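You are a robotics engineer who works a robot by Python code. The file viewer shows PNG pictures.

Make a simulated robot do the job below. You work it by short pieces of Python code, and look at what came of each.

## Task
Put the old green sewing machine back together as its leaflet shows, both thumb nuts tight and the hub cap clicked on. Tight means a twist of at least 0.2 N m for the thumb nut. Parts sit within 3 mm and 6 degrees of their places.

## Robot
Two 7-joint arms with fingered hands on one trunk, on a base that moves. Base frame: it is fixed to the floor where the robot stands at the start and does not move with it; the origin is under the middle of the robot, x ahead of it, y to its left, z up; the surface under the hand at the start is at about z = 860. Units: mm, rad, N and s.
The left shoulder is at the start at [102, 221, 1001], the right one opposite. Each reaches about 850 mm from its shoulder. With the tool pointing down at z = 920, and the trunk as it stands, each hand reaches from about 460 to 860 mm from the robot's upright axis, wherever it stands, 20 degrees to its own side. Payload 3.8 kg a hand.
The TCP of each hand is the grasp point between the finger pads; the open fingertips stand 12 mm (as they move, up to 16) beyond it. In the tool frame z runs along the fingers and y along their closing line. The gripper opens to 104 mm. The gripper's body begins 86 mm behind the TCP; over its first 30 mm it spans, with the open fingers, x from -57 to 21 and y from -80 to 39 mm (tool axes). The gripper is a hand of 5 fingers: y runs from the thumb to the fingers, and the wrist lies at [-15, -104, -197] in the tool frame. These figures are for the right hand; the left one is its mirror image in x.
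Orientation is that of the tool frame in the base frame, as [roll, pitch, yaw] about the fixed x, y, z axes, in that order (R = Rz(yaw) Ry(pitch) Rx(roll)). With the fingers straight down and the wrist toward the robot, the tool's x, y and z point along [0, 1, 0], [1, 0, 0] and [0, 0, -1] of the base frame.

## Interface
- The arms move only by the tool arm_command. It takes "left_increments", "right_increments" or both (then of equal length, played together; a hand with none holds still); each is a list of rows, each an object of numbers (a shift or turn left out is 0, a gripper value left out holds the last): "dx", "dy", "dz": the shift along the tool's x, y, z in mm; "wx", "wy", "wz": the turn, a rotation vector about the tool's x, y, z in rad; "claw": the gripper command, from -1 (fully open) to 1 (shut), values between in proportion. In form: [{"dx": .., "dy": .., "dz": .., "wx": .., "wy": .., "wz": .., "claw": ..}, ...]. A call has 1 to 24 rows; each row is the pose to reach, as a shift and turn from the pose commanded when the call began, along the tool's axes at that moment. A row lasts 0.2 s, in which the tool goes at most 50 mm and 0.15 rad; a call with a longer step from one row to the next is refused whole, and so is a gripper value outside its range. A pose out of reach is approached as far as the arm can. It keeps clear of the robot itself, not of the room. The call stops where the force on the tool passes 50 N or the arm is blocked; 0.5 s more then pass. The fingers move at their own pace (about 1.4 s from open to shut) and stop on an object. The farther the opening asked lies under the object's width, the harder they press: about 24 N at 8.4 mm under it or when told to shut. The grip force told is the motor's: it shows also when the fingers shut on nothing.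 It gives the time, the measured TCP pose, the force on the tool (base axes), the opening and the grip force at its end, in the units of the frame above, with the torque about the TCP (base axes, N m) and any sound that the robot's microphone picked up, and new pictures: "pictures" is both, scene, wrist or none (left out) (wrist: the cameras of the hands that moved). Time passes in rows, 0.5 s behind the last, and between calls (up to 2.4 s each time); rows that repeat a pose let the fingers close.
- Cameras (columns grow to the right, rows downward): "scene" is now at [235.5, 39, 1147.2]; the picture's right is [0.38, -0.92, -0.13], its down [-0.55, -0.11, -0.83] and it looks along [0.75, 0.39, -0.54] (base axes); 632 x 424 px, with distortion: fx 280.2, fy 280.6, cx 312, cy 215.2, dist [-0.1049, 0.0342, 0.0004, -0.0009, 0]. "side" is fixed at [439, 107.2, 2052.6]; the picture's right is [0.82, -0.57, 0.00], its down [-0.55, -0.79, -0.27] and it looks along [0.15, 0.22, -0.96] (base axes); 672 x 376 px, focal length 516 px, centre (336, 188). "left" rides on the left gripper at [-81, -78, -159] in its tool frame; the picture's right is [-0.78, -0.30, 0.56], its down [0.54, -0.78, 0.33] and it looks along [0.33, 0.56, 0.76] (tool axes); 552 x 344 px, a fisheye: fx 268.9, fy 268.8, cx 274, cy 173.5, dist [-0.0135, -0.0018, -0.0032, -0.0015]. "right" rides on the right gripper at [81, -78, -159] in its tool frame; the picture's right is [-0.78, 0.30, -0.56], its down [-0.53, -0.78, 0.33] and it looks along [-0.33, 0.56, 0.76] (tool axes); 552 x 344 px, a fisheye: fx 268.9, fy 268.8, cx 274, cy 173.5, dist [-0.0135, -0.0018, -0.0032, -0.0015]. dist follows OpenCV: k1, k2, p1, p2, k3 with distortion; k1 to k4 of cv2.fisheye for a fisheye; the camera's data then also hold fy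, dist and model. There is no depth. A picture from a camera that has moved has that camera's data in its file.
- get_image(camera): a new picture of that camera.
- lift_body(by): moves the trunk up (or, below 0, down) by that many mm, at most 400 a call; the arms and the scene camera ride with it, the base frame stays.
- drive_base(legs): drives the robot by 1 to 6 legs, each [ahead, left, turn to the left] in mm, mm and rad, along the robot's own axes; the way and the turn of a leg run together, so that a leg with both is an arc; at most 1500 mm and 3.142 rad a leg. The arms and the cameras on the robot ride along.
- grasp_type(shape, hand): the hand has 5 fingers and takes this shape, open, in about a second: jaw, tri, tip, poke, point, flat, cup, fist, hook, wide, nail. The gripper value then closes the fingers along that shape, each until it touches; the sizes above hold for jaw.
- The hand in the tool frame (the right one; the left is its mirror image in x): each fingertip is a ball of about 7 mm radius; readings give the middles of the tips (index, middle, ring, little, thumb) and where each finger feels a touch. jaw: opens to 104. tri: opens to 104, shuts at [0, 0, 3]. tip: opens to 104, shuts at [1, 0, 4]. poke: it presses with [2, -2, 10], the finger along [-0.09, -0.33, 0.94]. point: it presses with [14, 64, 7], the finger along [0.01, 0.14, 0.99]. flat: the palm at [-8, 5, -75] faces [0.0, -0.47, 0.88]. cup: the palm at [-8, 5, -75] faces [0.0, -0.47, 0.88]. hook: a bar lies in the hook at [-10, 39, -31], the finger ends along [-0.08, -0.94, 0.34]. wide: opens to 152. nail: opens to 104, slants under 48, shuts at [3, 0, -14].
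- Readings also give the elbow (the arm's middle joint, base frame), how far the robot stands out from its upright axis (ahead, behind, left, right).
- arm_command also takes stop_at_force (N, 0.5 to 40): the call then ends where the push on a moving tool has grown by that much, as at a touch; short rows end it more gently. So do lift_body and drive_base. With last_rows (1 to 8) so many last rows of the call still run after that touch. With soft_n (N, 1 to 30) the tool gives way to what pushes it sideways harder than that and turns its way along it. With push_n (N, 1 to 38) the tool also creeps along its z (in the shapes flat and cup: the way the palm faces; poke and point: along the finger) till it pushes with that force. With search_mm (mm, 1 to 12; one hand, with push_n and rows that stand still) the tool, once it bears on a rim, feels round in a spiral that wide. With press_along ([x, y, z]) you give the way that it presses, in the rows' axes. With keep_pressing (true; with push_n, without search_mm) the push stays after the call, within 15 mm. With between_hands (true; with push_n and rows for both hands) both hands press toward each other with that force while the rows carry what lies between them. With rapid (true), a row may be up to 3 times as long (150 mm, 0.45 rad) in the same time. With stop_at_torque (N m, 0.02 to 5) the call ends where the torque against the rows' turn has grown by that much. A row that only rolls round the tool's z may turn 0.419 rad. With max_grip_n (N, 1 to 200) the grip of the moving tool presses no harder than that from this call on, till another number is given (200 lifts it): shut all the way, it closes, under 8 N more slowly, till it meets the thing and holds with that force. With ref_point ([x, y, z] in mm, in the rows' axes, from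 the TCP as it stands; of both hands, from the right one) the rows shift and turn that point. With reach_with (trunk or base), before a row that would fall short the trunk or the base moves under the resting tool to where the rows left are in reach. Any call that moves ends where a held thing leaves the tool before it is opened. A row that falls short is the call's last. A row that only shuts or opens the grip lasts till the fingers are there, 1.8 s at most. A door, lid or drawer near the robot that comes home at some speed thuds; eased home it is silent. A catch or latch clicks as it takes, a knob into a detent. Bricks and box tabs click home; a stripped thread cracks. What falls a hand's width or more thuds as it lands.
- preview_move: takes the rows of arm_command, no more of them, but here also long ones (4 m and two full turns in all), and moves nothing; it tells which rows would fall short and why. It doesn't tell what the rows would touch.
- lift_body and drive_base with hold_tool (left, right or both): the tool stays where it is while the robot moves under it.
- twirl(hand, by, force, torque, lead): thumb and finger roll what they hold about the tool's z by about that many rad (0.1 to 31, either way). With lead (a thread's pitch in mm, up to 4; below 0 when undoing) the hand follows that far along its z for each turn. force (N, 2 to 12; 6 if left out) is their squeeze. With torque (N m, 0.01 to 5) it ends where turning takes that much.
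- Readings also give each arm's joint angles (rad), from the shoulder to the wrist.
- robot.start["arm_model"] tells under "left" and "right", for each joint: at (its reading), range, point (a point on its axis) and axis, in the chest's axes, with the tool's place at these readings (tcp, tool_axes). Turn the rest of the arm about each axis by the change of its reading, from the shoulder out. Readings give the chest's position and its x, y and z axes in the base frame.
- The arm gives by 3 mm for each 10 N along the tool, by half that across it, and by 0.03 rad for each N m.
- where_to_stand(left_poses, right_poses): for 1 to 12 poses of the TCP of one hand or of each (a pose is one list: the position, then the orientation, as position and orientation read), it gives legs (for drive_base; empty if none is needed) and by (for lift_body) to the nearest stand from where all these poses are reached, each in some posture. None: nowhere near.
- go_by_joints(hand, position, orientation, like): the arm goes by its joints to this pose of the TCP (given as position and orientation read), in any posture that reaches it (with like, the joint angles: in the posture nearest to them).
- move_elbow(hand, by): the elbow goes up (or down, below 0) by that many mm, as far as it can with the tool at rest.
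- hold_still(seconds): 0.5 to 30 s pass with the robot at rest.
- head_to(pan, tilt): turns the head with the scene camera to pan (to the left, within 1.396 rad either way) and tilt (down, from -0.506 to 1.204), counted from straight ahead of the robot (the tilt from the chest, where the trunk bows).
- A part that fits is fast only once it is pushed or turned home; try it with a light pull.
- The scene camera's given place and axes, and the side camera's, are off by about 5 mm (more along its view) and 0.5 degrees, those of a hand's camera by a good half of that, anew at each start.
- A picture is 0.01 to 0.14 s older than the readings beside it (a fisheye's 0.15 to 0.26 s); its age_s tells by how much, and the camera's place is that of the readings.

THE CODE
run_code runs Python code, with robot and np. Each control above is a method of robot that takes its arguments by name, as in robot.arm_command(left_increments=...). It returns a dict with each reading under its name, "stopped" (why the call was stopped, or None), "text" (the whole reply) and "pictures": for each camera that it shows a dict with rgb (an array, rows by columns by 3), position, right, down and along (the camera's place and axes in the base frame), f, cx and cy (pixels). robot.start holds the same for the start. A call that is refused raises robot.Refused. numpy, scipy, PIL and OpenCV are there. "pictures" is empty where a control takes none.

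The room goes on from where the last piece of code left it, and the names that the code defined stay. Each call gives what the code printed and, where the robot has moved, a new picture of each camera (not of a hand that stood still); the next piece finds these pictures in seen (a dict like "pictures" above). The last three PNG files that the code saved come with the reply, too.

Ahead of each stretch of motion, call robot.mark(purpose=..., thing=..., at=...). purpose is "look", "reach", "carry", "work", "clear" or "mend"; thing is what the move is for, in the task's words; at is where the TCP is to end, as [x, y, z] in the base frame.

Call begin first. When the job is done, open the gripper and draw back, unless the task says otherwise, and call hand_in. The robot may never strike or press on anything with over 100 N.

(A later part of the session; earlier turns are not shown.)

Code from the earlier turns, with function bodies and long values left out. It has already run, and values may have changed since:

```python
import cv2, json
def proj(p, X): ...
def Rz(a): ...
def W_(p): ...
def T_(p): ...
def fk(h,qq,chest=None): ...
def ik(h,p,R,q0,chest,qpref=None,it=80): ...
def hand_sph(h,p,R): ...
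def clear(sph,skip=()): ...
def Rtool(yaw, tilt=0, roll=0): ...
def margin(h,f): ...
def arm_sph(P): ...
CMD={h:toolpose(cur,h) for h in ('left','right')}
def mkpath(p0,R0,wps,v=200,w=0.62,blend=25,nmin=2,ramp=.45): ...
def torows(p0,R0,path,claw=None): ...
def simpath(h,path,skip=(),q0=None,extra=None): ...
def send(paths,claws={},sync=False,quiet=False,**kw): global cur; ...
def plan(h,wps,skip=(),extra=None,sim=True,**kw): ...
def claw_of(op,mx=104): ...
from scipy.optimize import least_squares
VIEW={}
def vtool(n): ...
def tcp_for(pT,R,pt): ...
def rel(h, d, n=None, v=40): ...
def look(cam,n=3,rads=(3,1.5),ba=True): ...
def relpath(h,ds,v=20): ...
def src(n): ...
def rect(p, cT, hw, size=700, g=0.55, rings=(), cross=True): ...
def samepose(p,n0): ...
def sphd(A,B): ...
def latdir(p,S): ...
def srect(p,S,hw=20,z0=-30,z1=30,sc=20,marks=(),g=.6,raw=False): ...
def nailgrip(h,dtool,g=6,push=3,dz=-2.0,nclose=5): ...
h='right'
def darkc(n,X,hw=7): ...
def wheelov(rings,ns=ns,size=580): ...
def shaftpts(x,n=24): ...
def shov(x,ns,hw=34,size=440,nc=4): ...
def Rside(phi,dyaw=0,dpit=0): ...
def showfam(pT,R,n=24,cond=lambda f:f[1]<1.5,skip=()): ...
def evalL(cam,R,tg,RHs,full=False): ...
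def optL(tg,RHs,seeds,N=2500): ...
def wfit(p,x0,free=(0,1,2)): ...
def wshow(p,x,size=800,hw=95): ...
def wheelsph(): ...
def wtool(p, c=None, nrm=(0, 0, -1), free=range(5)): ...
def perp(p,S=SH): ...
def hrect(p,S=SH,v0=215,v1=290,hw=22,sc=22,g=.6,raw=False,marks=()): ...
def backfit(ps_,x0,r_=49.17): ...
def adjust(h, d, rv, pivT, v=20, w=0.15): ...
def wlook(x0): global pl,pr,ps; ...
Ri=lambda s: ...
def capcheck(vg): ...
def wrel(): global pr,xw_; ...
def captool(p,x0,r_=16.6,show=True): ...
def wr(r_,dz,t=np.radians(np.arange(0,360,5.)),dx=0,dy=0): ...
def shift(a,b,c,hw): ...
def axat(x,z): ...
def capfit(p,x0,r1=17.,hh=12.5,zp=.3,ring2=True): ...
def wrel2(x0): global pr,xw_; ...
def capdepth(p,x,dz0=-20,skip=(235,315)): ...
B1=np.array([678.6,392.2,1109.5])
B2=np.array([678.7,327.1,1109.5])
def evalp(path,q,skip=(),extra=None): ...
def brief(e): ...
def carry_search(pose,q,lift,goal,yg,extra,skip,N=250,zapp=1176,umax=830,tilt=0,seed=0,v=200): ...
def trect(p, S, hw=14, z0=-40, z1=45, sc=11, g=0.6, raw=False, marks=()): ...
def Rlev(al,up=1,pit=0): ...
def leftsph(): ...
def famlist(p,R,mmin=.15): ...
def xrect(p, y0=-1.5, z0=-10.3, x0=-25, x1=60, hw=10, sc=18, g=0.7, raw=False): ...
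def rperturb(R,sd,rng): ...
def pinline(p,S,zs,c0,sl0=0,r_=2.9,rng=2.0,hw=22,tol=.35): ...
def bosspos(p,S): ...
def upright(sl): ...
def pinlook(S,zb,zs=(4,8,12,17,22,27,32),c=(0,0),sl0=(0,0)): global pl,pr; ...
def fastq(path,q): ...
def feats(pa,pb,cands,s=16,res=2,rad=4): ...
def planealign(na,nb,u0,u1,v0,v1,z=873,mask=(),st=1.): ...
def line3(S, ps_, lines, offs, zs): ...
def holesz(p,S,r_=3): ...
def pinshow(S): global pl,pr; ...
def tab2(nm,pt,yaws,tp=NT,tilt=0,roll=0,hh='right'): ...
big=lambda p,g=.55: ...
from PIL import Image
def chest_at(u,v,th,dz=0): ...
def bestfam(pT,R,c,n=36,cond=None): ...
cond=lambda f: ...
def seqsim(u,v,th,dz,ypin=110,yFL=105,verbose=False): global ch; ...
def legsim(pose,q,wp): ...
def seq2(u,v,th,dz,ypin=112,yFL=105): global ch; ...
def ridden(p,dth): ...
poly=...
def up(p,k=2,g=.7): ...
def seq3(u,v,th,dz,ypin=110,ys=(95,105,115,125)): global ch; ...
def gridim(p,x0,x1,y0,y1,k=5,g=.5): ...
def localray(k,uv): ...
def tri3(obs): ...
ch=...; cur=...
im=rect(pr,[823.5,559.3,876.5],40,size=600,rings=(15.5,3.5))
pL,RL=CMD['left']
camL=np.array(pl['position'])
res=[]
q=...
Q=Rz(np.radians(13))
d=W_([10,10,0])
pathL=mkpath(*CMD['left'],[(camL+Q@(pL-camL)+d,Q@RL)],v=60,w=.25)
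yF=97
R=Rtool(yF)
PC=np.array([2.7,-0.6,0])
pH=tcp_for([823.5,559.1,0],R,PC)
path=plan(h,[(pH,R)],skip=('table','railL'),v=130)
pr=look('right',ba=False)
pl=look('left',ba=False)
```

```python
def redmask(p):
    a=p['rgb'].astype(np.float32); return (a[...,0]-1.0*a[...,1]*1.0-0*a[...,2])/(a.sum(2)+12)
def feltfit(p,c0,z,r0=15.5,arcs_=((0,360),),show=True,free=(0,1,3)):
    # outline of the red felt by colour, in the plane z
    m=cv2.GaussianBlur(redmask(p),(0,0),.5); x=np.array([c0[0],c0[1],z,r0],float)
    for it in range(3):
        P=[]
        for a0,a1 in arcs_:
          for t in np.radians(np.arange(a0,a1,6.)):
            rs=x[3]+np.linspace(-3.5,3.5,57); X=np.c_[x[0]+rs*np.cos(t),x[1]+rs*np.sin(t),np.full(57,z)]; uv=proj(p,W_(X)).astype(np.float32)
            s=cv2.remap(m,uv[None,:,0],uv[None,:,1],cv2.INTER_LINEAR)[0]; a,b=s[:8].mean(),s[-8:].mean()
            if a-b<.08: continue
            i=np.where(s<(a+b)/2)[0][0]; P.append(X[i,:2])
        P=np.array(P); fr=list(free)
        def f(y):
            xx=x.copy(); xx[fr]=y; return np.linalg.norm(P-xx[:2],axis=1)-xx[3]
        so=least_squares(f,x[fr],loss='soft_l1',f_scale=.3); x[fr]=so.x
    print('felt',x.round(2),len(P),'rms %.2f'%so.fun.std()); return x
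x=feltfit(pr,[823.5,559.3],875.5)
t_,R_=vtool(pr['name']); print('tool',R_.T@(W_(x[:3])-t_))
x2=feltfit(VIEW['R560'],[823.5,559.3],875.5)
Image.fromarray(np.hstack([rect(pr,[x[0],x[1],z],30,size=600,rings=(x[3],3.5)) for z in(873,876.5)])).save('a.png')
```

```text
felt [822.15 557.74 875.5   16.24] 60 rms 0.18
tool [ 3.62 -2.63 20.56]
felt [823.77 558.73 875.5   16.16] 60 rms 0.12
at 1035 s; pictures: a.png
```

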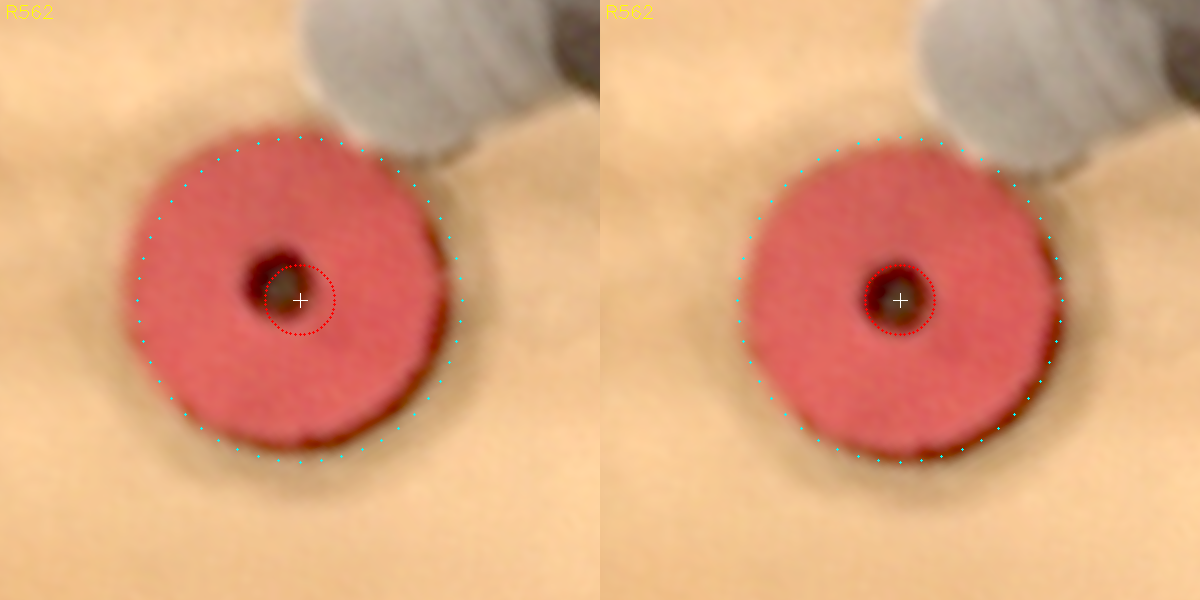

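```python
PF=np.array([1.5,-0.4,0]); tgt=np.array([822.8,558.1,0])-T_(R_@PF); d=tgt-T_(t_); d[2]=871-T_(t_)[2]; print(d)
r=send({h:relpath(h,[d],v=40)})
pr=look('right',ba=False); t_,R_=vtool(pr['name'])
x=feltfit(pr,[823,558],874.7,arcs_=((-30,60),(130,240))); print('tool',R_.T@(W_(x[:3])-t_)); print(cur['right_fingertips'])
Image.fromarray(np.hstack([rect(pr,[x[0],x[1],z],36,size=700,rings=(15.5,3.5)) for z in(874.7,)])).save('a.png')
```

```text
[ -1.22  -1.98 -25.07]
right t=1036.6 T [824.94 560.91 872.5 ] yaw 96.8 z [-0.    0.01 -1.  ] F [ 0.76 -0.27  0.  ] Tq [ 0.04  0.01 -0.01] open 42.6 grip 0.1 stop: None | cmd-meas [-0.06 -2.86 -0.57] 0.41
    {"right joints allow a turn about the tool's z of": [0.349, -0.349], 'stops so far': 1}
view R564
 tcp [824.41 559.5  871.77] cmd-act [ 0.47 -1.45  0.16] tilt [-2.44  6.28] pts 2 crv 0
felt [821.75 558.03 874.7   16.24] 34 rms 0.32
tool [ 2.82 -1.13 -2.93]
[[0.8, 28.8, -12.9], [-8.4, -4.7, -47.6], [-25.1, -7.4, -55.1], [-36.4, -8.2, -62.3], [0.1, -28.9, -14.8]]
at 1037 s; pictures: scene, right, side, a.png
```

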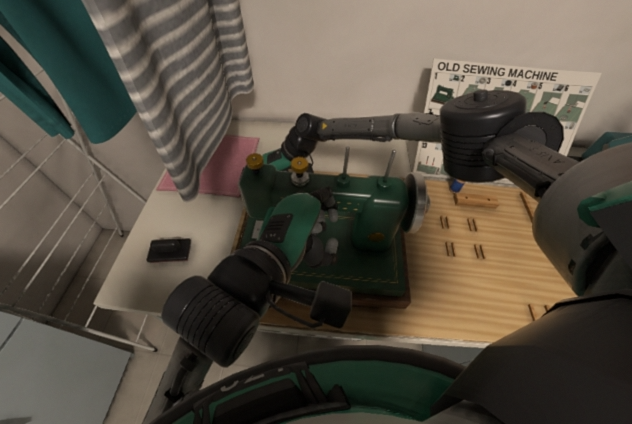

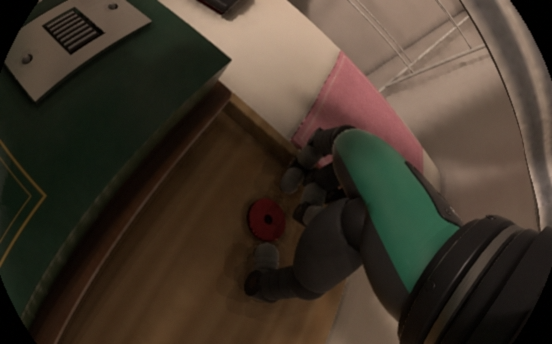

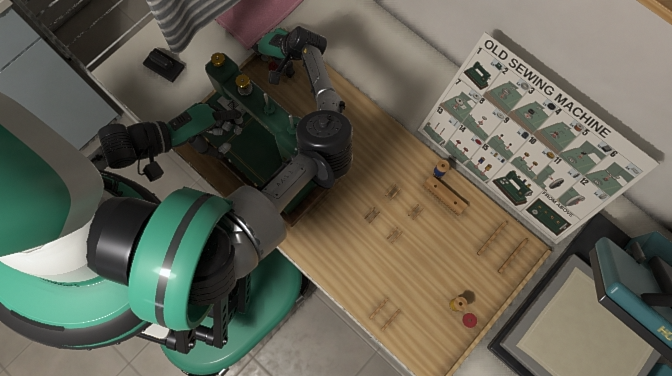

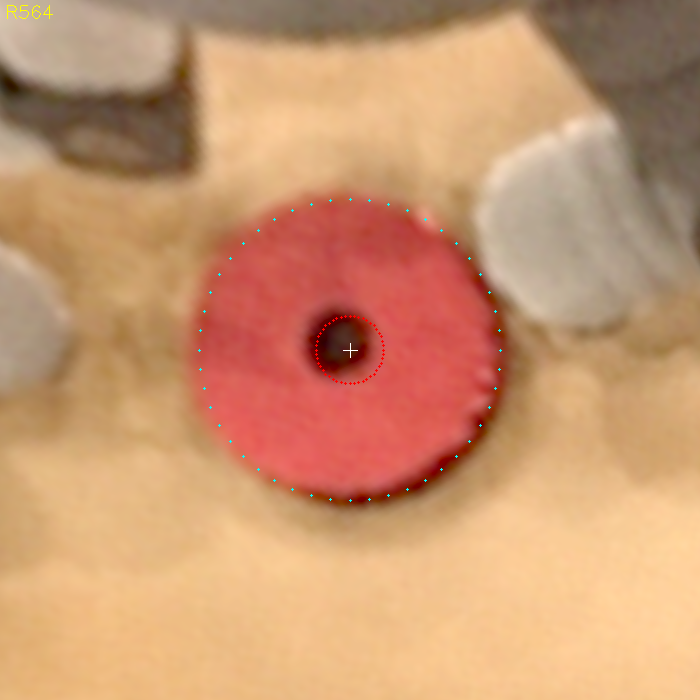

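```python
r=nailgrip(h,[0.8,0.7],g=6,push=3,dz=-3.5)
print(r.get('right_touch'))
pr=look('right',ba=False); t_,R_=vtool(pr['name'])
x=feltfit(pr,[822,558],874.7,arcs_=((-30,40),(130,220))); print('tool',R_.T@(W_(x[:3])-t_))
Image.fromarray(np.hstack([rect(pr,[x[0],x[1],z],36,size=700,rings=(15.5,3.5)) for z in(874.7,)])).save('a.png')
```

```text
right t=1037.8 T [823.27 560.78 864.8 ] yaw 96.7 z [-0.    0.01 -1.  ] F [ 0.2  -0.46  3.4 ] Tq [ 0.11 -0.    0.01] open 42.7 grip 0.1 stop: None | cmd-meas [ 0.73 -2.13  3.63] 0.8
    {'left_mean force': [-0.04, 0.24, 0.27], 'right_mean force': [0.59, -1.1, 1.92], 'right_touch': [[0.5, 53.0, -22.3], None, None, None, None], "right joints allow a turn about the tool's z of": [0.349, -0.349], 'stops so far': 1}
right t=1039.3 T [823.11 560.5  864.5 ] yaw 96.8 z [-0.    0.01 -1.  ] F [ 0.42 -1.33  3.3 ] Tq [ 0.04  0.05 -0.01] open 26.4 grip 4.6 stop: None | cmd-meas [ 0.16  0.27 -0.9 ] 0.5
    {'left_mean force': [0.01, 0.01, 0.15], 'right_mean force': [0.3, -0.22, 3.13], 'right_touch': [[1.3, 15.5, -7.8], None, None, None, [3.8, -16.9, -10.3]], "right joints allow a turn about the tool's z of": [0.349, -0.349], 'stops so far': 1}
[1.7, 19.8, -14.0] [2.0, -22.6, -15.2]
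[[1.3, 15.5, -7.8], None, None, None, [3.8, -16.9, -10.3]]
view R565
 tcp [823.52 559.27 864.67] cmd-act [-0.25  1.51 -1.07] tilt [-0.61  6.71] pts 1 crv 0
felt [822.73 557.27 874.7   16.47] 27 rms 0.27
tool [  1.01  -1.83 -10.05]
at 1039 s; pictures: scene, right, side, a.png
```

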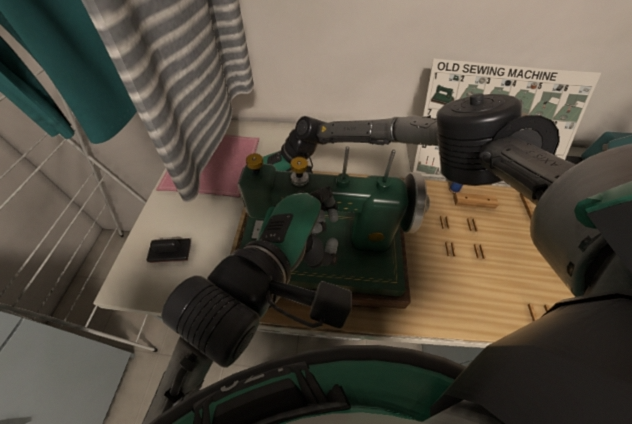

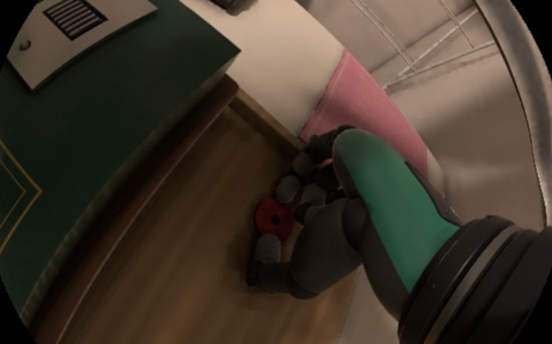

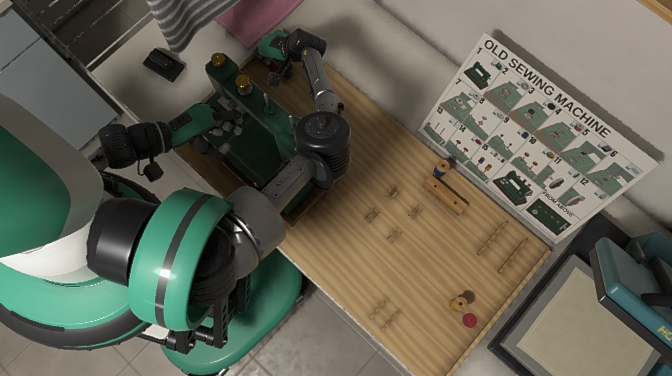

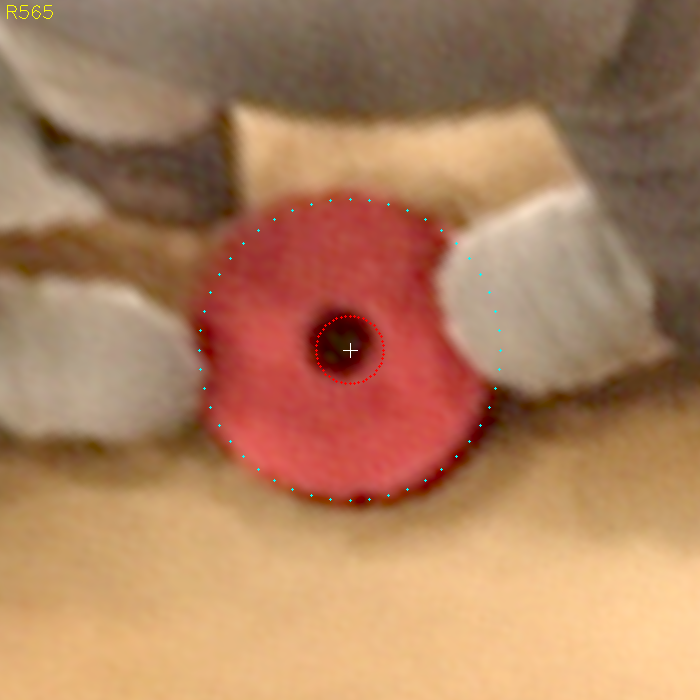

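```python
robot.mark(purpose='carry',thing='red felt to the left spool pin',at=W_([679,392,1135]).round().tolist())
r=send({h:rel(h,[0,0,32],n=4)})
print(r.get('right_touch'),r['right_fingertips'][0],r['right_fingertips'][4])
pr=look('right',ba=False); t_,R_=vtool(pr['name']); z=T_(t_)[2]+10
x=feltfit(pr,[822.7,557.3],z,arcs_=((-30,40),(130,220))); print('tool',R_.T@(W_(x[:3])-t_))
Image.fromarray(np.hstack([rect(pr,[x[0],x[1],z],36,size=700,rings=(15.5,3.5))])).save('a.png')
```

```text
right t=1040.6 T [822.91 559.63 895.4 ] yaw 96.7 z [-0.    0.01 -1.  ] F [ 0.23  0.56 -0.1 ] Tq [ 0.   -0.04  0.01] open 24.6 grip 6.0 stop: None | cmd-meas [0.36 1.15 0.2 ] 0.39
    {'right_touch': [[-1.5, 15.3, -7.6], None, None, None, [0.1, -15.8, -7.1]], "right joints allow a turn about the tool's z of": [0.349, -0.524], 'stops so far': 1}
[[-1.5, 15.3, -7.6], None, None, None, [0.1, -15.8, -7.1]] [2.4, 18.5, -12.8] [1.9, -21.8, -13.8]
view R566
 tcp [822.81 559.92 895.33] cmd-act [0.46 0.86 0.27] tilt [-0.35  4.87] pts 1 crv 0
felt [821.21 556.8  905.33  16.42] 27 rms 0.52
tool [  1.95  -2.86 -10.01]
at 1041 s; pictures: scene, right, side, a.png
```

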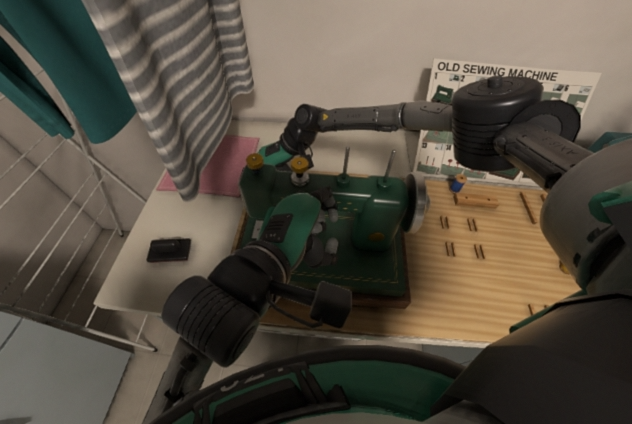

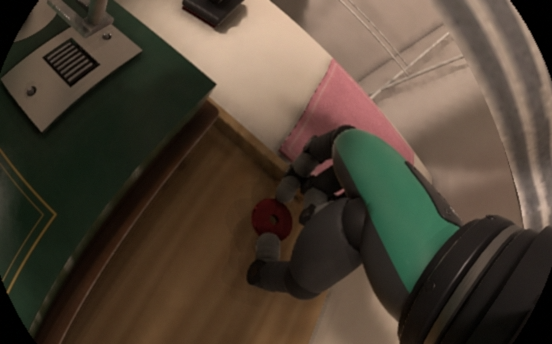

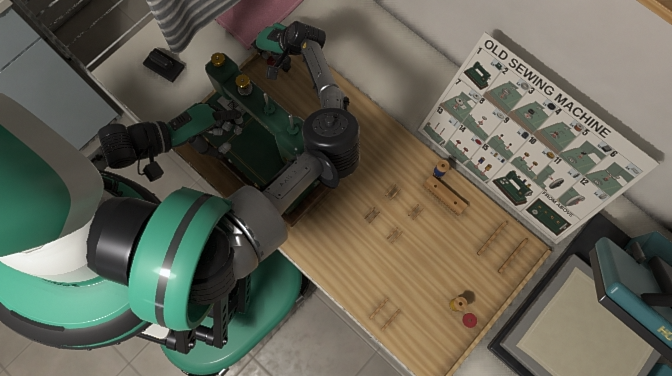

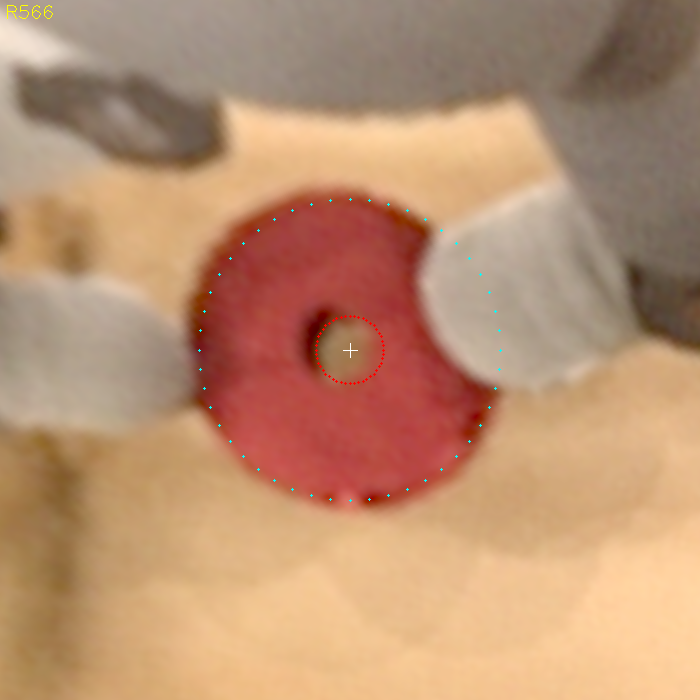

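```python
q=np.array(cur['right_joint angles']); FE=[[0,0,-7,16]]
for yp in (90,100,110):
    R=Rtool(yp); g=tcp_for(B1+[0,0,0],R,[0,-.5,0]); g[2]=1180
    wp=[([826,556,1010],Rtool(97)),([800,470,1175],Rtool((97+yp)/2)),(g+[25,10,22],R),(g,R)]
    path=mkpath(*CMD[h],[(W_(a),b) for a,b in wp],v=170,blend=35); e=evalp(path[1:],q,('table','railL','pin1'),FE); print(yp,brief(e),T_(fk(h,e['Q'][-1],ch)[2][3]).round())
    p2_=mkpath(*path[-1],[(W_(g-[0,0,50]),R)],v=50); e2=evalp(p2_,e['Q'][-1],('pin1',)); print('    ',brief(e2),sphd(hand_sph(h,*p2_[-1]),leftsph()))
```

```text
90 {'Q': [2.0, 1.43, -1.81, 2.27, -1.22, 1.05, 2.82], 'ok': True, 'mg': 0.18, 'ca': 56.6, 'stp': 0.14, 'hc': (24.1, 'arm', 25), 'q2': 1.43, 'n': 15} [ 576.  -17. 1342.]
     {'Q': [1.91, 1.44, -1.89, 2.29, -1.33, 0.94, 2.79], 'ok': True, 'mg': 0.18, 'ca': 134.3, 'stp': 0.02, 'hc': (19.7, 'pin2', 23), 'q2': 1.44, 'n': 8} 51.93965208586283
100 {'Q': [1.94, 1.39, -1.76, 2.21, -1.11, 1.09, 2.6], 'ok': True, 'mg': 0.31, 'ca': 56.6, 'stp': 0.13, 'hc': (24.1, 'arm', 25), 'q2': 1.39, 'n': 15} [ 585.  -10. 1343.]
     {'Q': [1.86, 1.4, -1.84, 2.22, -1.19, 0.99, 2.55], 'ok': True, 'mg': 0.29, 'ca': 134.0, 'stp': 0.02, 'hc': (20.2, 'pin2', 23), 'q2': 1.4, 'n': 8} 45.80258004305712
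110 {'Q': [1.89, 1.34, -1.72, 2.14, -1.01, 1.16, 2.39], 'ok': True, 'mg': 0.38, 'ca': 56.6, 'stp': 0.12, 'hc': (24.1, 'arm', 25), 'q2': 1.34, 'n': 15} [ 596.    0. 1344.]
     {'Q': [1.81, 1.36, -1.79, 2.15, -1.08, 1.06, 2.34], 'ok': True, 'mg': 0.36, 'ca': 134.5, 'stp': 0.02, 'hc': (22.3, 'pin2', 23), 'q2': 1.36, 'n': 8} 39.92544172848979
at 1041 s; pictures: none, as the robot has not moved
```

```python
yp=104; R=Rtool(yp); g=tcp_for(B1,R,[0,-.5,0]); g[2]=1180
path=plan(h,[([826,556,1010],Rtool(97)),([800,470,1175],Rtool(100)),(g+[25,10,22],R),(g,R)],skip=('table','railL','pin1'),extra=FE,v=160,blend=35)
robot.mark(purpose='carry',thing='red felt to the left spool pin',at=W_(g-[0,0,45]).round().tolist())
r=send({h:path}); print(r.get('right_touch'),r.get('heard'),r['right_joint angles'])
pr=look('right',ba=False); pl=look('left',ba=False); ps=look('scene',ba=False)
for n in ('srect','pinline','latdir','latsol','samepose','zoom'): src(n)
```

```text
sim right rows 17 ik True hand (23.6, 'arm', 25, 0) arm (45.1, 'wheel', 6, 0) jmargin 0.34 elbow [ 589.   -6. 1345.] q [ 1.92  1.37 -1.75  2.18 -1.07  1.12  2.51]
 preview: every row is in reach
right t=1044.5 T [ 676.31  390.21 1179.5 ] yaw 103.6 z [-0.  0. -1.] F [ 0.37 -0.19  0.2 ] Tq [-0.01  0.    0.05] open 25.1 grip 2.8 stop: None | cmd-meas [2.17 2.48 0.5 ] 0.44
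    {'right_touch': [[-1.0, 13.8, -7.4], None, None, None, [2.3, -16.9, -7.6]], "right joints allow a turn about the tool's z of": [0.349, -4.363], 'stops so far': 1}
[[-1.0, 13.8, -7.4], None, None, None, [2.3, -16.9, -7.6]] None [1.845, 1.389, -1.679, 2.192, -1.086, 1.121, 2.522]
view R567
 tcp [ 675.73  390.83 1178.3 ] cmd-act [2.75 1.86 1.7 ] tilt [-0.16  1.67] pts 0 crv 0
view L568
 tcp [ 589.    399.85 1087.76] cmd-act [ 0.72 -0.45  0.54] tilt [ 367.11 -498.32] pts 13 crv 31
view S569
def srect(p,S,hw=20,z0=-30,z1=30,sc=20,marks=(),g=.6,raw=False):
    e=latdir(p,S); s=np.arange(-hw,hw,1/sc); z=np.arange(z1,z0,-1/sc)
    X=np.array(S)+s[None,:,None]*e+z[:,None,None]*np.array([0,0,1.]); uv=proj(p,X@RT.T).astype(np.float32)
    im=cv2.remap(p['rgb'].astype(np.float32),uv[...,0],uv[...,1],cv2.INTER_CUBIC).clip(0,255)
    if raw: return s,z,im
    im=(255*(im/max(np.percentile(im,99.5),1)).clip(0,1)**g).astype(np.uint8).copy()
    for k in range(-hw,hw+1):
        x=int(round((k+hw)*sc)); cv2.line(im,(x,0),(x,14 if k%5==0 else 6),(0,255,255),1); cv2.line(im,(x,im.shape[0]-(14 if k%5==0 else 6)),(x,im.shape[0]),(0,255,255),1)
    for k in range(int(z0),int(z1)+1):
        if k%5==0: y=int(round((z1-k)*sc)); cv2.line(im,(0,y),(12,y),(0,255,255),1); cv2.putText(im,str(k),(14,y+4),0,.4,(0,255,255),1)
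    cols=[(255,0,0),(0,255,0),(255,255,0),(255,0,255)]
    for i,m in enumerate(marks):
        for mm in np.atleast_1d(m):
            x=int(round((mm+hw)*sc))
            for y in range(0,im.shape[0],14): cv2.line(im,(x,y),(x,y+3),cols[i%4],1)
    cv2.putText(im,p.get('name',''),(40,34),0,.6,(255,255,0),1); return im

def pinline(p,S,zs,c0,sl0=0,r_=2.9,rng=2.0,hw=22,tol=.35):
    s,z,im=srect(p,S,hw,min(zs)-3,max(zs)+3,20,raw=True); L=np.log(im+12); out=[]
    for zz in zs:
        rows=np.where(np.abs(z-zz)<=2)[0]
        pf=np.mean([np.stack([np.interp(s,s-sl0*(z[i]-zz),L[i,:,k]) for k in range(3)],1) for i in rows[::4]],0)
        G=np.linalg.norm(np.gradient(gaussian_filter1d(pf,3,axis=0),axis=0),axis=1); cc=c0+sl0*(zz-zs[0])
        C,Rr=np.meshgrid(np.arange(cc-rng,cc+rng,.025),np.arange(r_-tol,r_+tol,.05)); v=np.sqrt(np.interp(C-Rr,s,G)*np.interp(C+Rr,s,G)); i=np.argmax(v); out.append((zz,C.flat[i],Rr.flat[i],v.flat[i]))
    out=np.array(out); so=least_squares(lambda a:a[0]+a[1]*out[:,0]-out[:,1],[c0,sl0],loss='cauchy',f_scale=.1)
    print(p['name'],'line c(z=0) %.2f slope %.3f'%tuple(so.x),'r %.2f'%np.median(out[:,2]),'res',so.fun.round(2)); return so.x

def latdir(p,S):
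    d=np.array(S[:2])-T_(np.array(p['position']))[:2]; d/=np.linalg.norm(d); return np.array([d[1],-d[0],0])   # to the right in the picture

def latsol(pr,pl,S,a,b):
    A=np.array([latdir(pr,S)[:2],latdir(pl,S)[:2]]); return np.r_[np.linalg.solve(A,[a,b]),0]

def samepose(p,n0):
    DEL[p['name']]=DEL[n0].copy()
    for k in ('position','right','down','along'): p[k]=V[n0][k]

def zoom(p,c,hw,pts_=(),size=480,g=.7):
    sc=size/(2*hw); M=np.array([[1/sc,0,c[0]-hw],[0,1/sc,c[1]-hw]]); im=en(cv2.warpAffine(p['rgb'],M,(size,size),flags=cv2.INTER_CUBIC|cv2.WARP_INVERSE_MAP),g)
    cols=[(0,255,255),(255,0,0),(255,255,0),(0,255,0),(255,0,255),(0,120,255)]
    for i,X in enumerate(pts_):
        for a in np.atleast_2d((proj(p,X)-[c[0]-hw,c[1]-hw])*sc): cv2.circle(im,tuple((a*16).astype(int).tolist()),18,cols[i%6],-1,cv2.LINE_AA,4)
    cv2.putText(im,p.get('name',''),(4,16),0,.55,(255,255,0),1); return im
at 1045 s; pictures: scene, right, side
```

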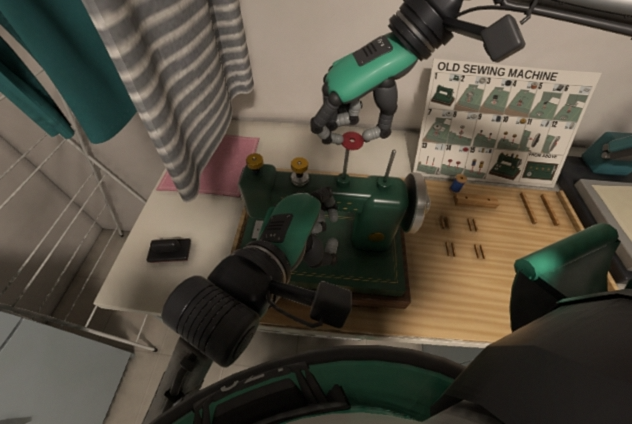

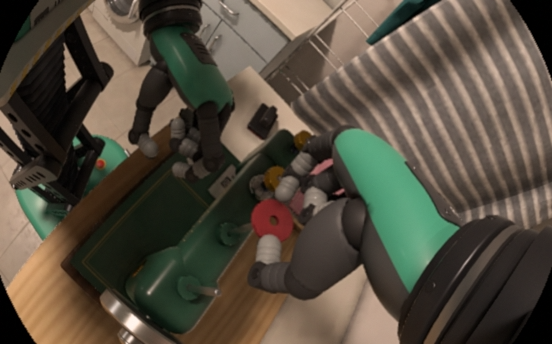

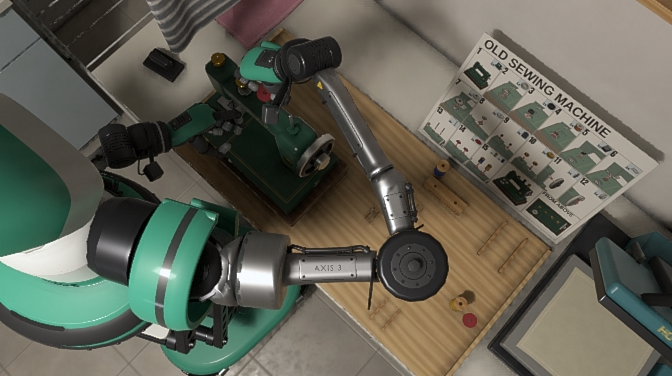

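```python
S=B1+[0,0,64]
Image.fromarray(np.hstack([srect(pl,S,22,-22,26,18),srect(pr,S,22,-22,26,18)])).save('a.png')
print(latdir(pl,S),latdir(pr,S))
```

```text
[-0.05 -1.    0.  ] [ 0.84 -0.54  0.  ]
at 1045 s; pictures: a.png
```

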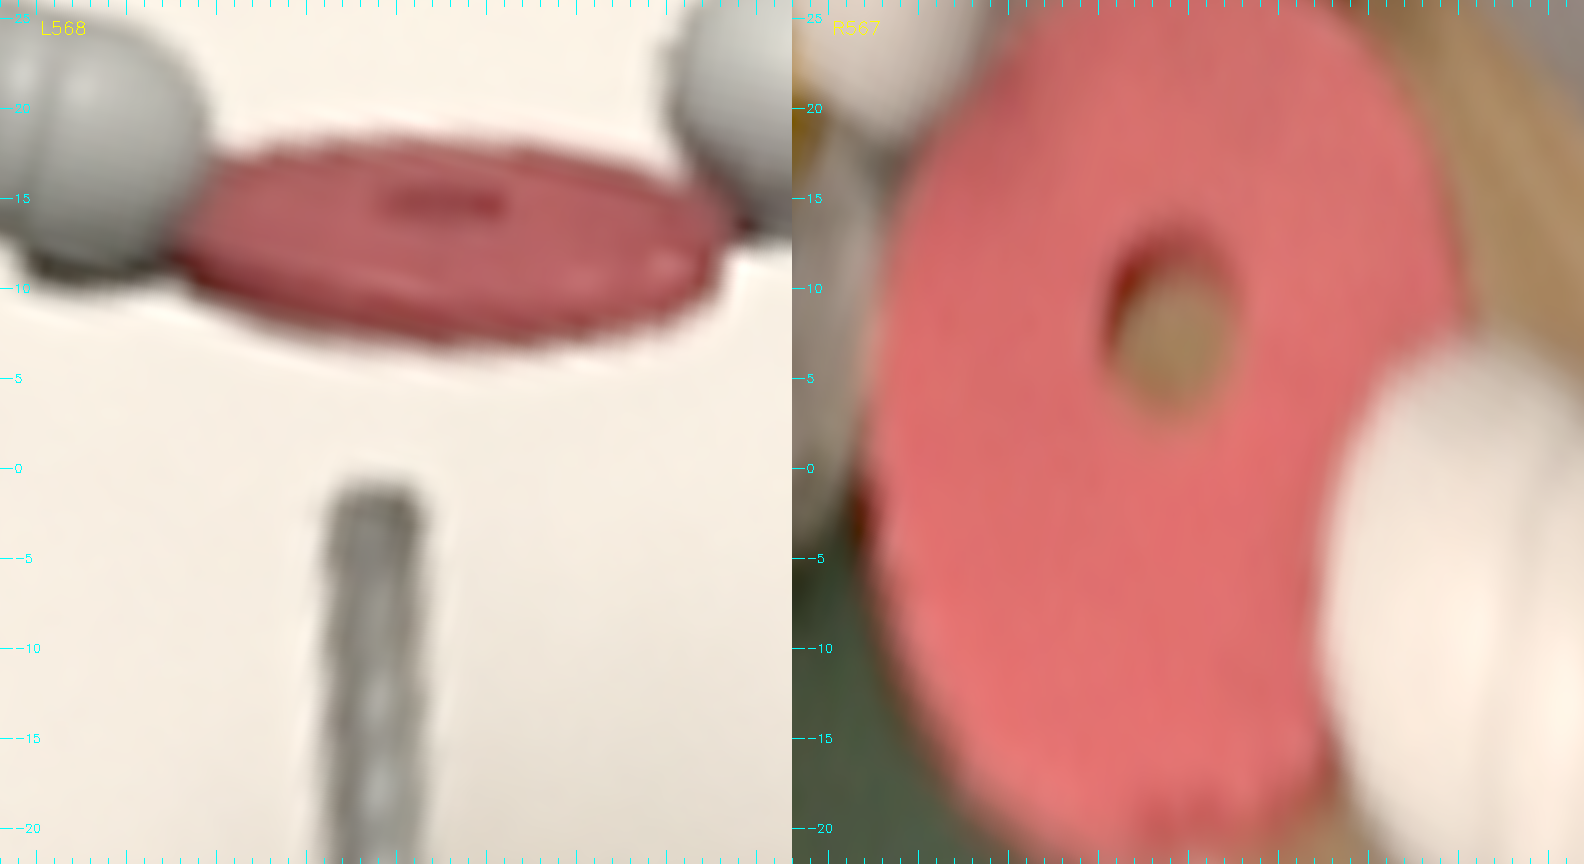

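```python
Image.fromarray(np.hstack([srect(pl,S,22,-70,20,10),srect(pr,S,22,-80,20,9)])).save('a.png')
a=pinline(pl,S,np.arange(-55,-4,5.),-1.)
b=pinline(pr,S,np.arange(-58,-28,4.),0.,rng=3)
```

```text
L568 line c(z=0) -1.20 slope 0.002 r 2.65 res [ 0.07  0.08 -0.01 -0.11 -0.05  0.01 -0.03 -0.13 -0.02  0.09  0.15]
R567 line c(z=0) -0.66 slope 0.042 r 2.92 res [-0.12  0.05 -4.23 -0.01  0.31  0.38  0.6  -0.08]
at 1045 s; pictures: a.png
```

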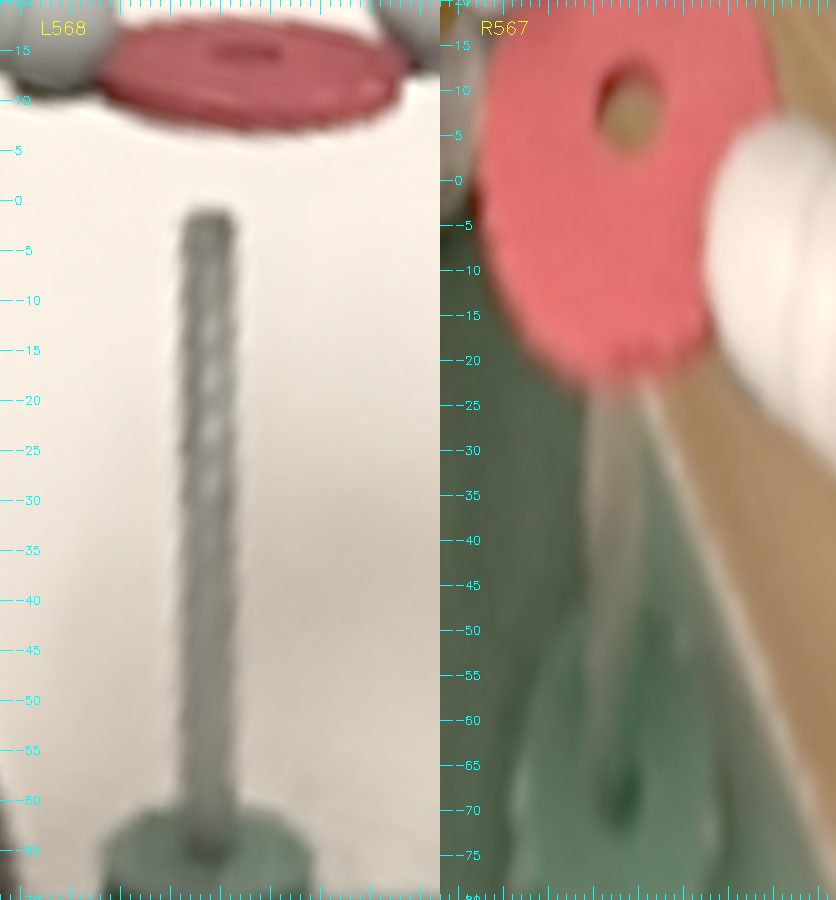

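```python
r=send({h:relpath(h,[[0.5,3.9,-8]],v=18)})
pr=look('right',ba=False); pl=look('left',ba=False); samepose(pl,'L568')
Image.fromarray(np.hstack([srect(pl,S,22,-22,26,18),srect(pr,S,22,-22,26,18)])).save('a.png')
Image.fromarray(srect(pr,S,22,-80,20,9)).save('b.png')
```

```text
right t=1045.6 T [ 680.29  394.63 1171.5 ] yaw 103.6 z [-0.  0. -1.] F [-0.51  0.01 -0.4 ] Tq [-0.01  0.   -0.01] open 25.1 grip 3.4 stop: None | cmd-meas [-1.31  1.95  0.5 ] 0.42
    {'right_touch': [[-1.0, 14.3, -8.0], None, None, None, [2.0, -17.0, -7.9]], "right joints allow a turn about the tool's z of": [0.349, -4.363], 'stops so far': 1}
view R570
 tcp [ 678.79  395.03 1170.79] cmd-act [0.19 1.55 1.21] tilt [-0.66  0.89] pts 1 crv 0
view L571
 tcp [ 588.97  399.81 1087.76] cmd-act [ 0.75 -0.41  0.54] tilt [ 367.06 -497.87] pts 13 crv 17
at 1046 s; pictures: scene, right, side, a.png, b.png
```

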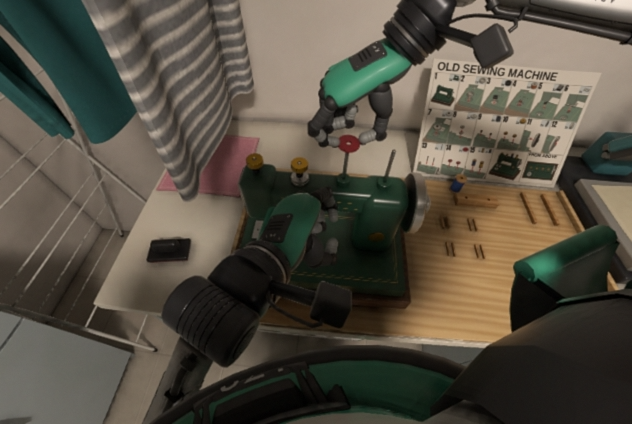

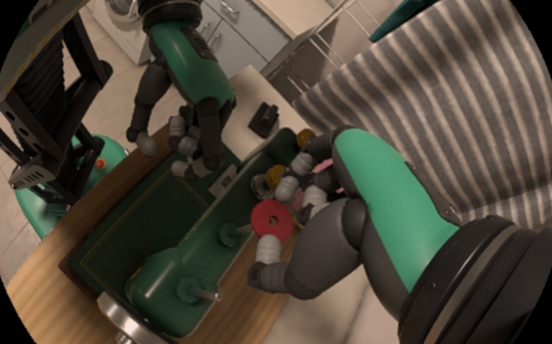

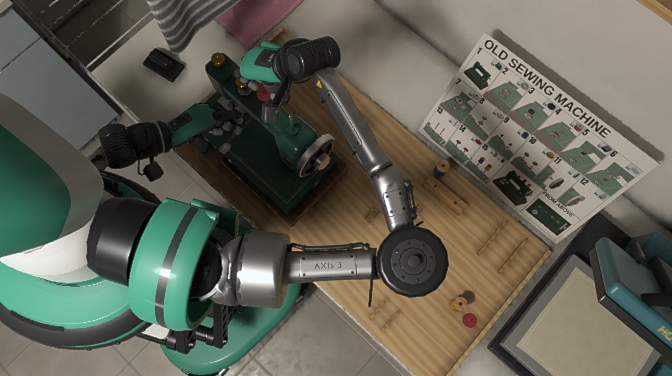

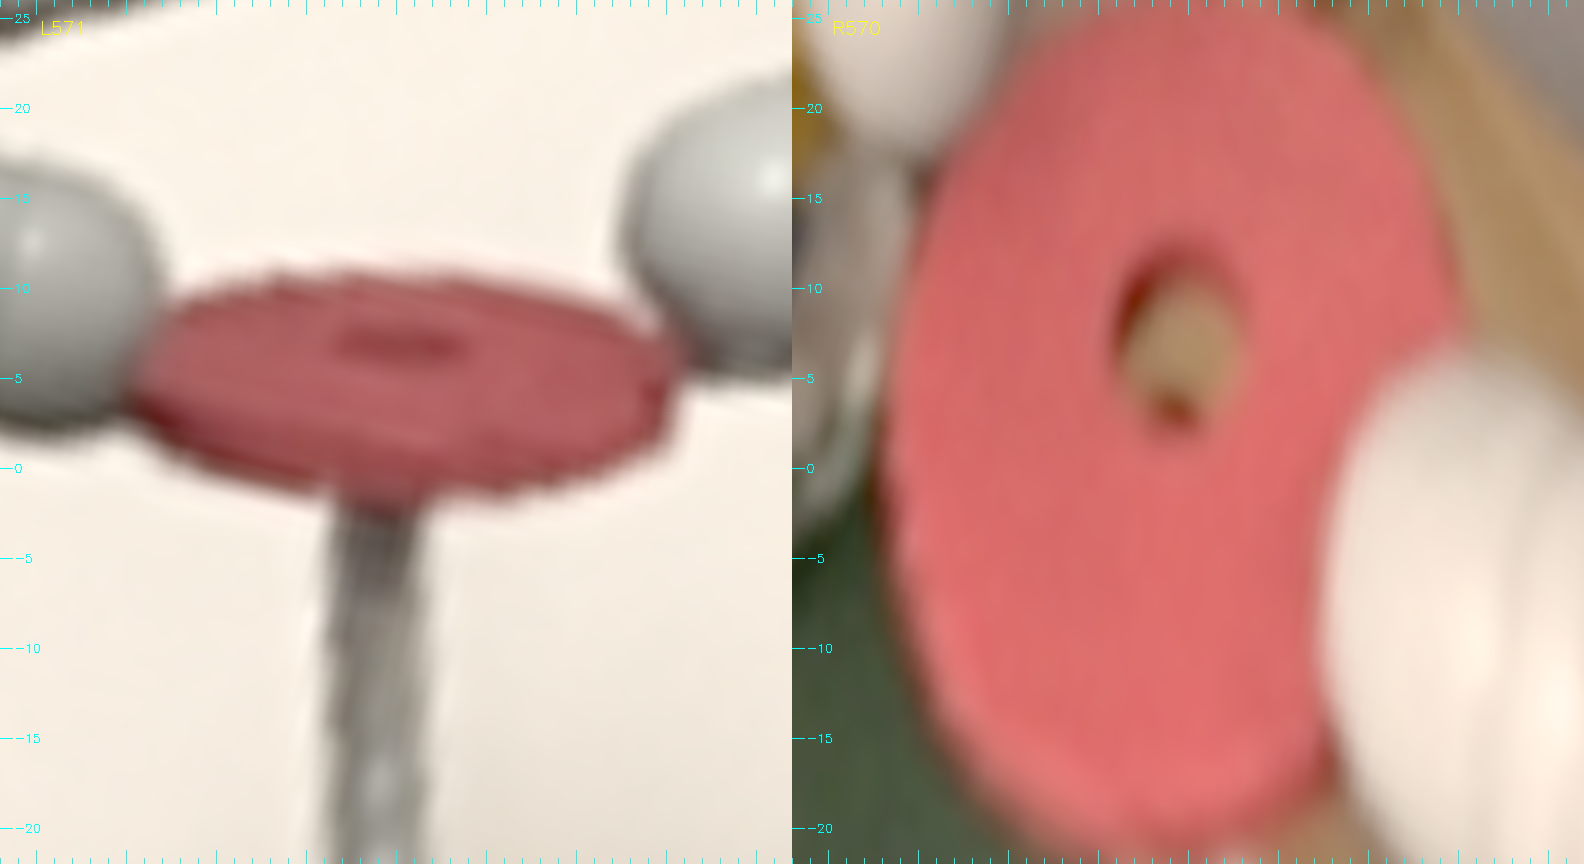

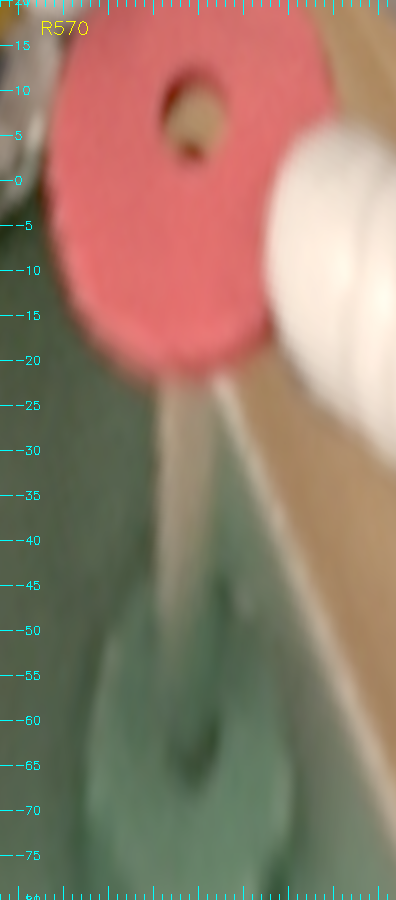

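```python
r=send({h:relpath(h,[[0.0,1.5,-2]],v=8)})
pr=look('right',ba=False); pl=look('left',ba=False); samepose(pl,'L568')
Image.fromarray(np.hstack([srect(pl,S,22,-22,26,18),srect(pr,S,22,-30,18,18)])).save('a.png')
```

```text
right t=1046.5 T [ 676.34  397.58 1167.5 ] yaw 103.6 z [-0.  0. -1.] F [ 0.1  -0.02  0.2 ] Tq [0.   0.02 0.02] open 25.1 grip 3.0 stop: None | cmd-meas [2.64 0.5  2.5 ] 0.36
    {'right_touch': [[-0.4, 13.9, -7.1], None, None, None, [2.2, -17.3, -8.4]], "right joints allow a turn about the tool's z of": [0.349, -4.363], 'stops so far': 1}
view R572
 tcp [ 676.98  397.48 1168.39] cmd-act [2.   0.6  1.61] tilt [0.69 1.24] pts 3 crv 0
view L573
 tcp [ 589.04  399.85 1087.71] cmd-act [ 0.68 -0.45  0.59] tilt [ 367.   -497.88] pts 13 crv 24
at 1047 s; pictures: scene, side, a.png
```

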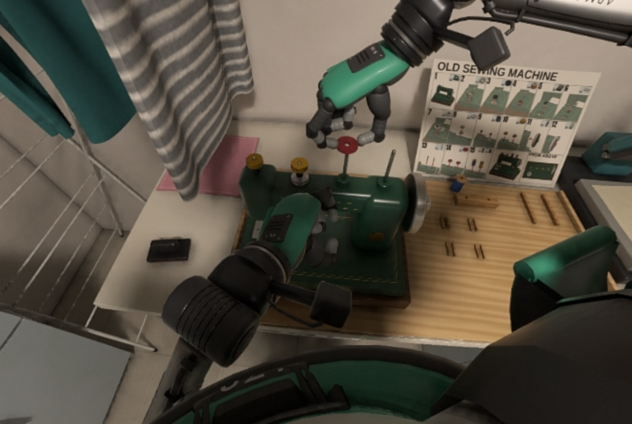

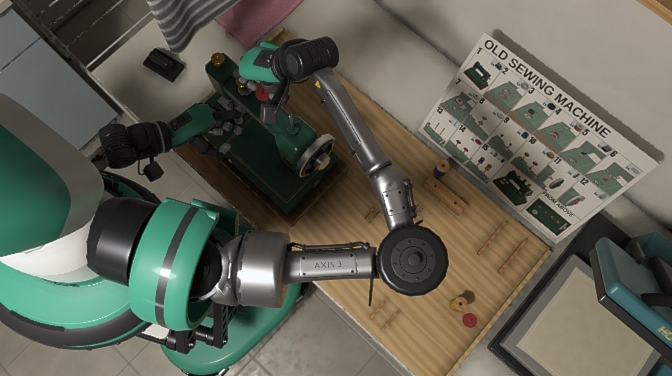

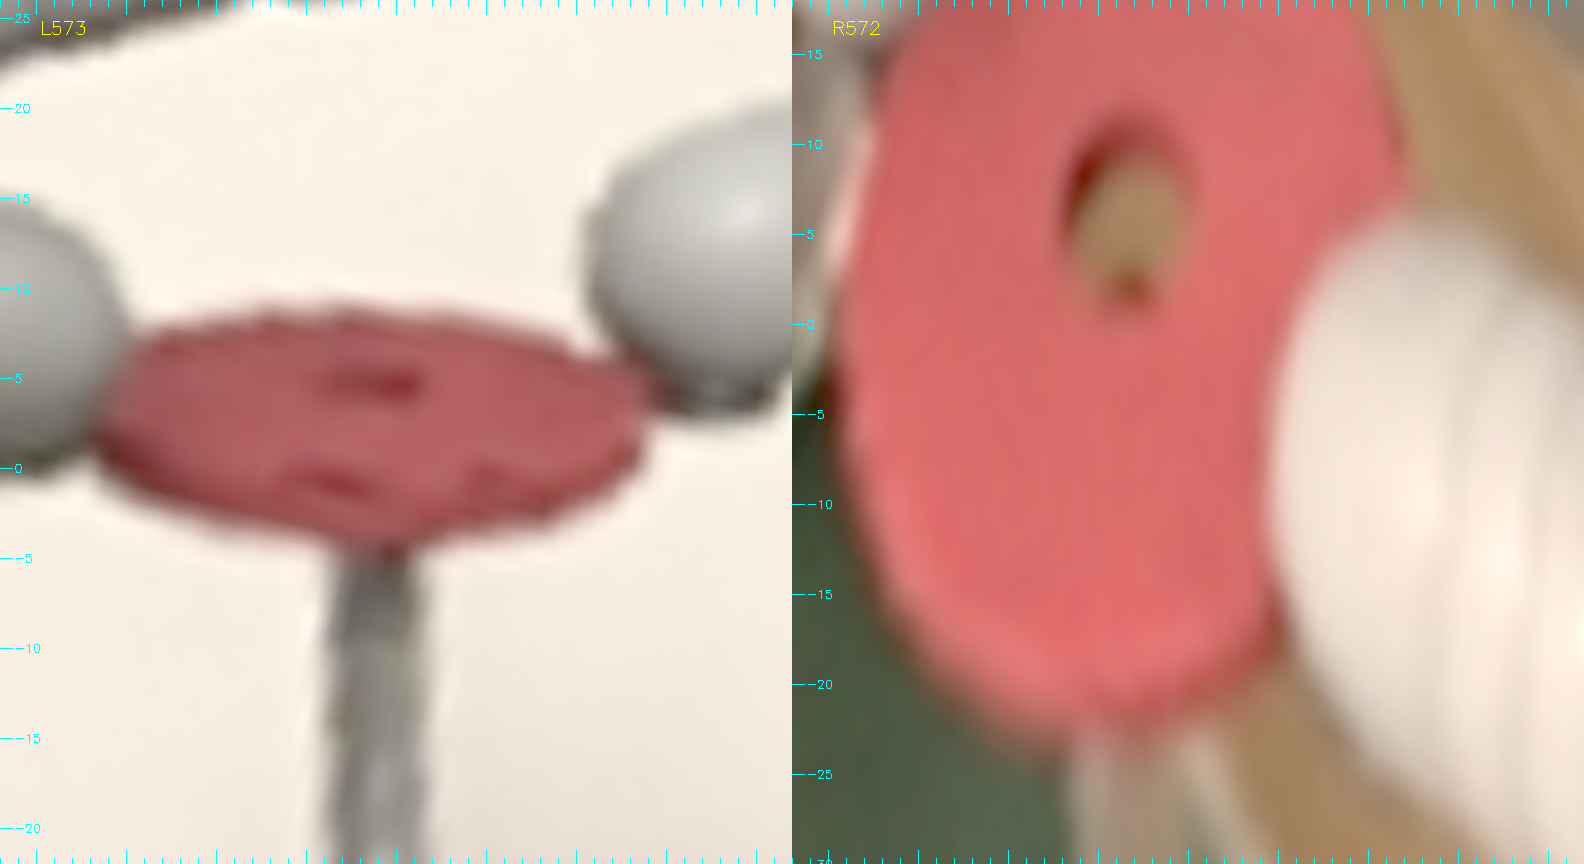

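```python
r=send({h:rel(h,[0,-0.2,-11],n=5)},stop_at_force=2.2)
pr=look('right',ba=False); pl=look('left',ba=False); samepose(pl,'L568')
Image.fromarray(np.hstack([srect(pl,S,35,-30,45,11),srect(pr,S,35,-35,40,11)])).save('a.png'); print(r['right_fingertips'])
```

```text
right t=1047.9 T [ 677.2   395.95 1158.1 ] yaw 103.6 z [-0.  0. -1.] F [-0.18  0.55 -0.5 ] Tq [-0.   -0.01 -0.03] open 25.1 grip 3.2 stop: None | cmd-meas [1.78 1.94 0.9 ] 0.42
    {'right_touch': [[-0.5, 13.6, -7.9], None, None, None, [2.4, -17.7, -7.2]], "right joints allow a turn about the tool's z of": [0.349, -4.363], 'stops so far': 1}
view R574
 tcp [ 677.44  395.91 1158.33] cmd-act [1.54 1.98 0.67] tilt [-0.03  1.58] pts 2 crv 0
view L575
 tcp [ 589.    399.85 1087.76] cmd-act [ 0.71 -0.45  0.54] tilt [ 366.99 -497.9 ] pts 13 crv 23
[[2.9, 18.4, -13.8], [-9.1, -2.6, -55.5], [-25.1, -5.7, -62.0], [-36.6, -5.4, -67.1], [1.1, -23.0, -14.8]]
at 1048 s; pictures: scene, right, side, a.png
```

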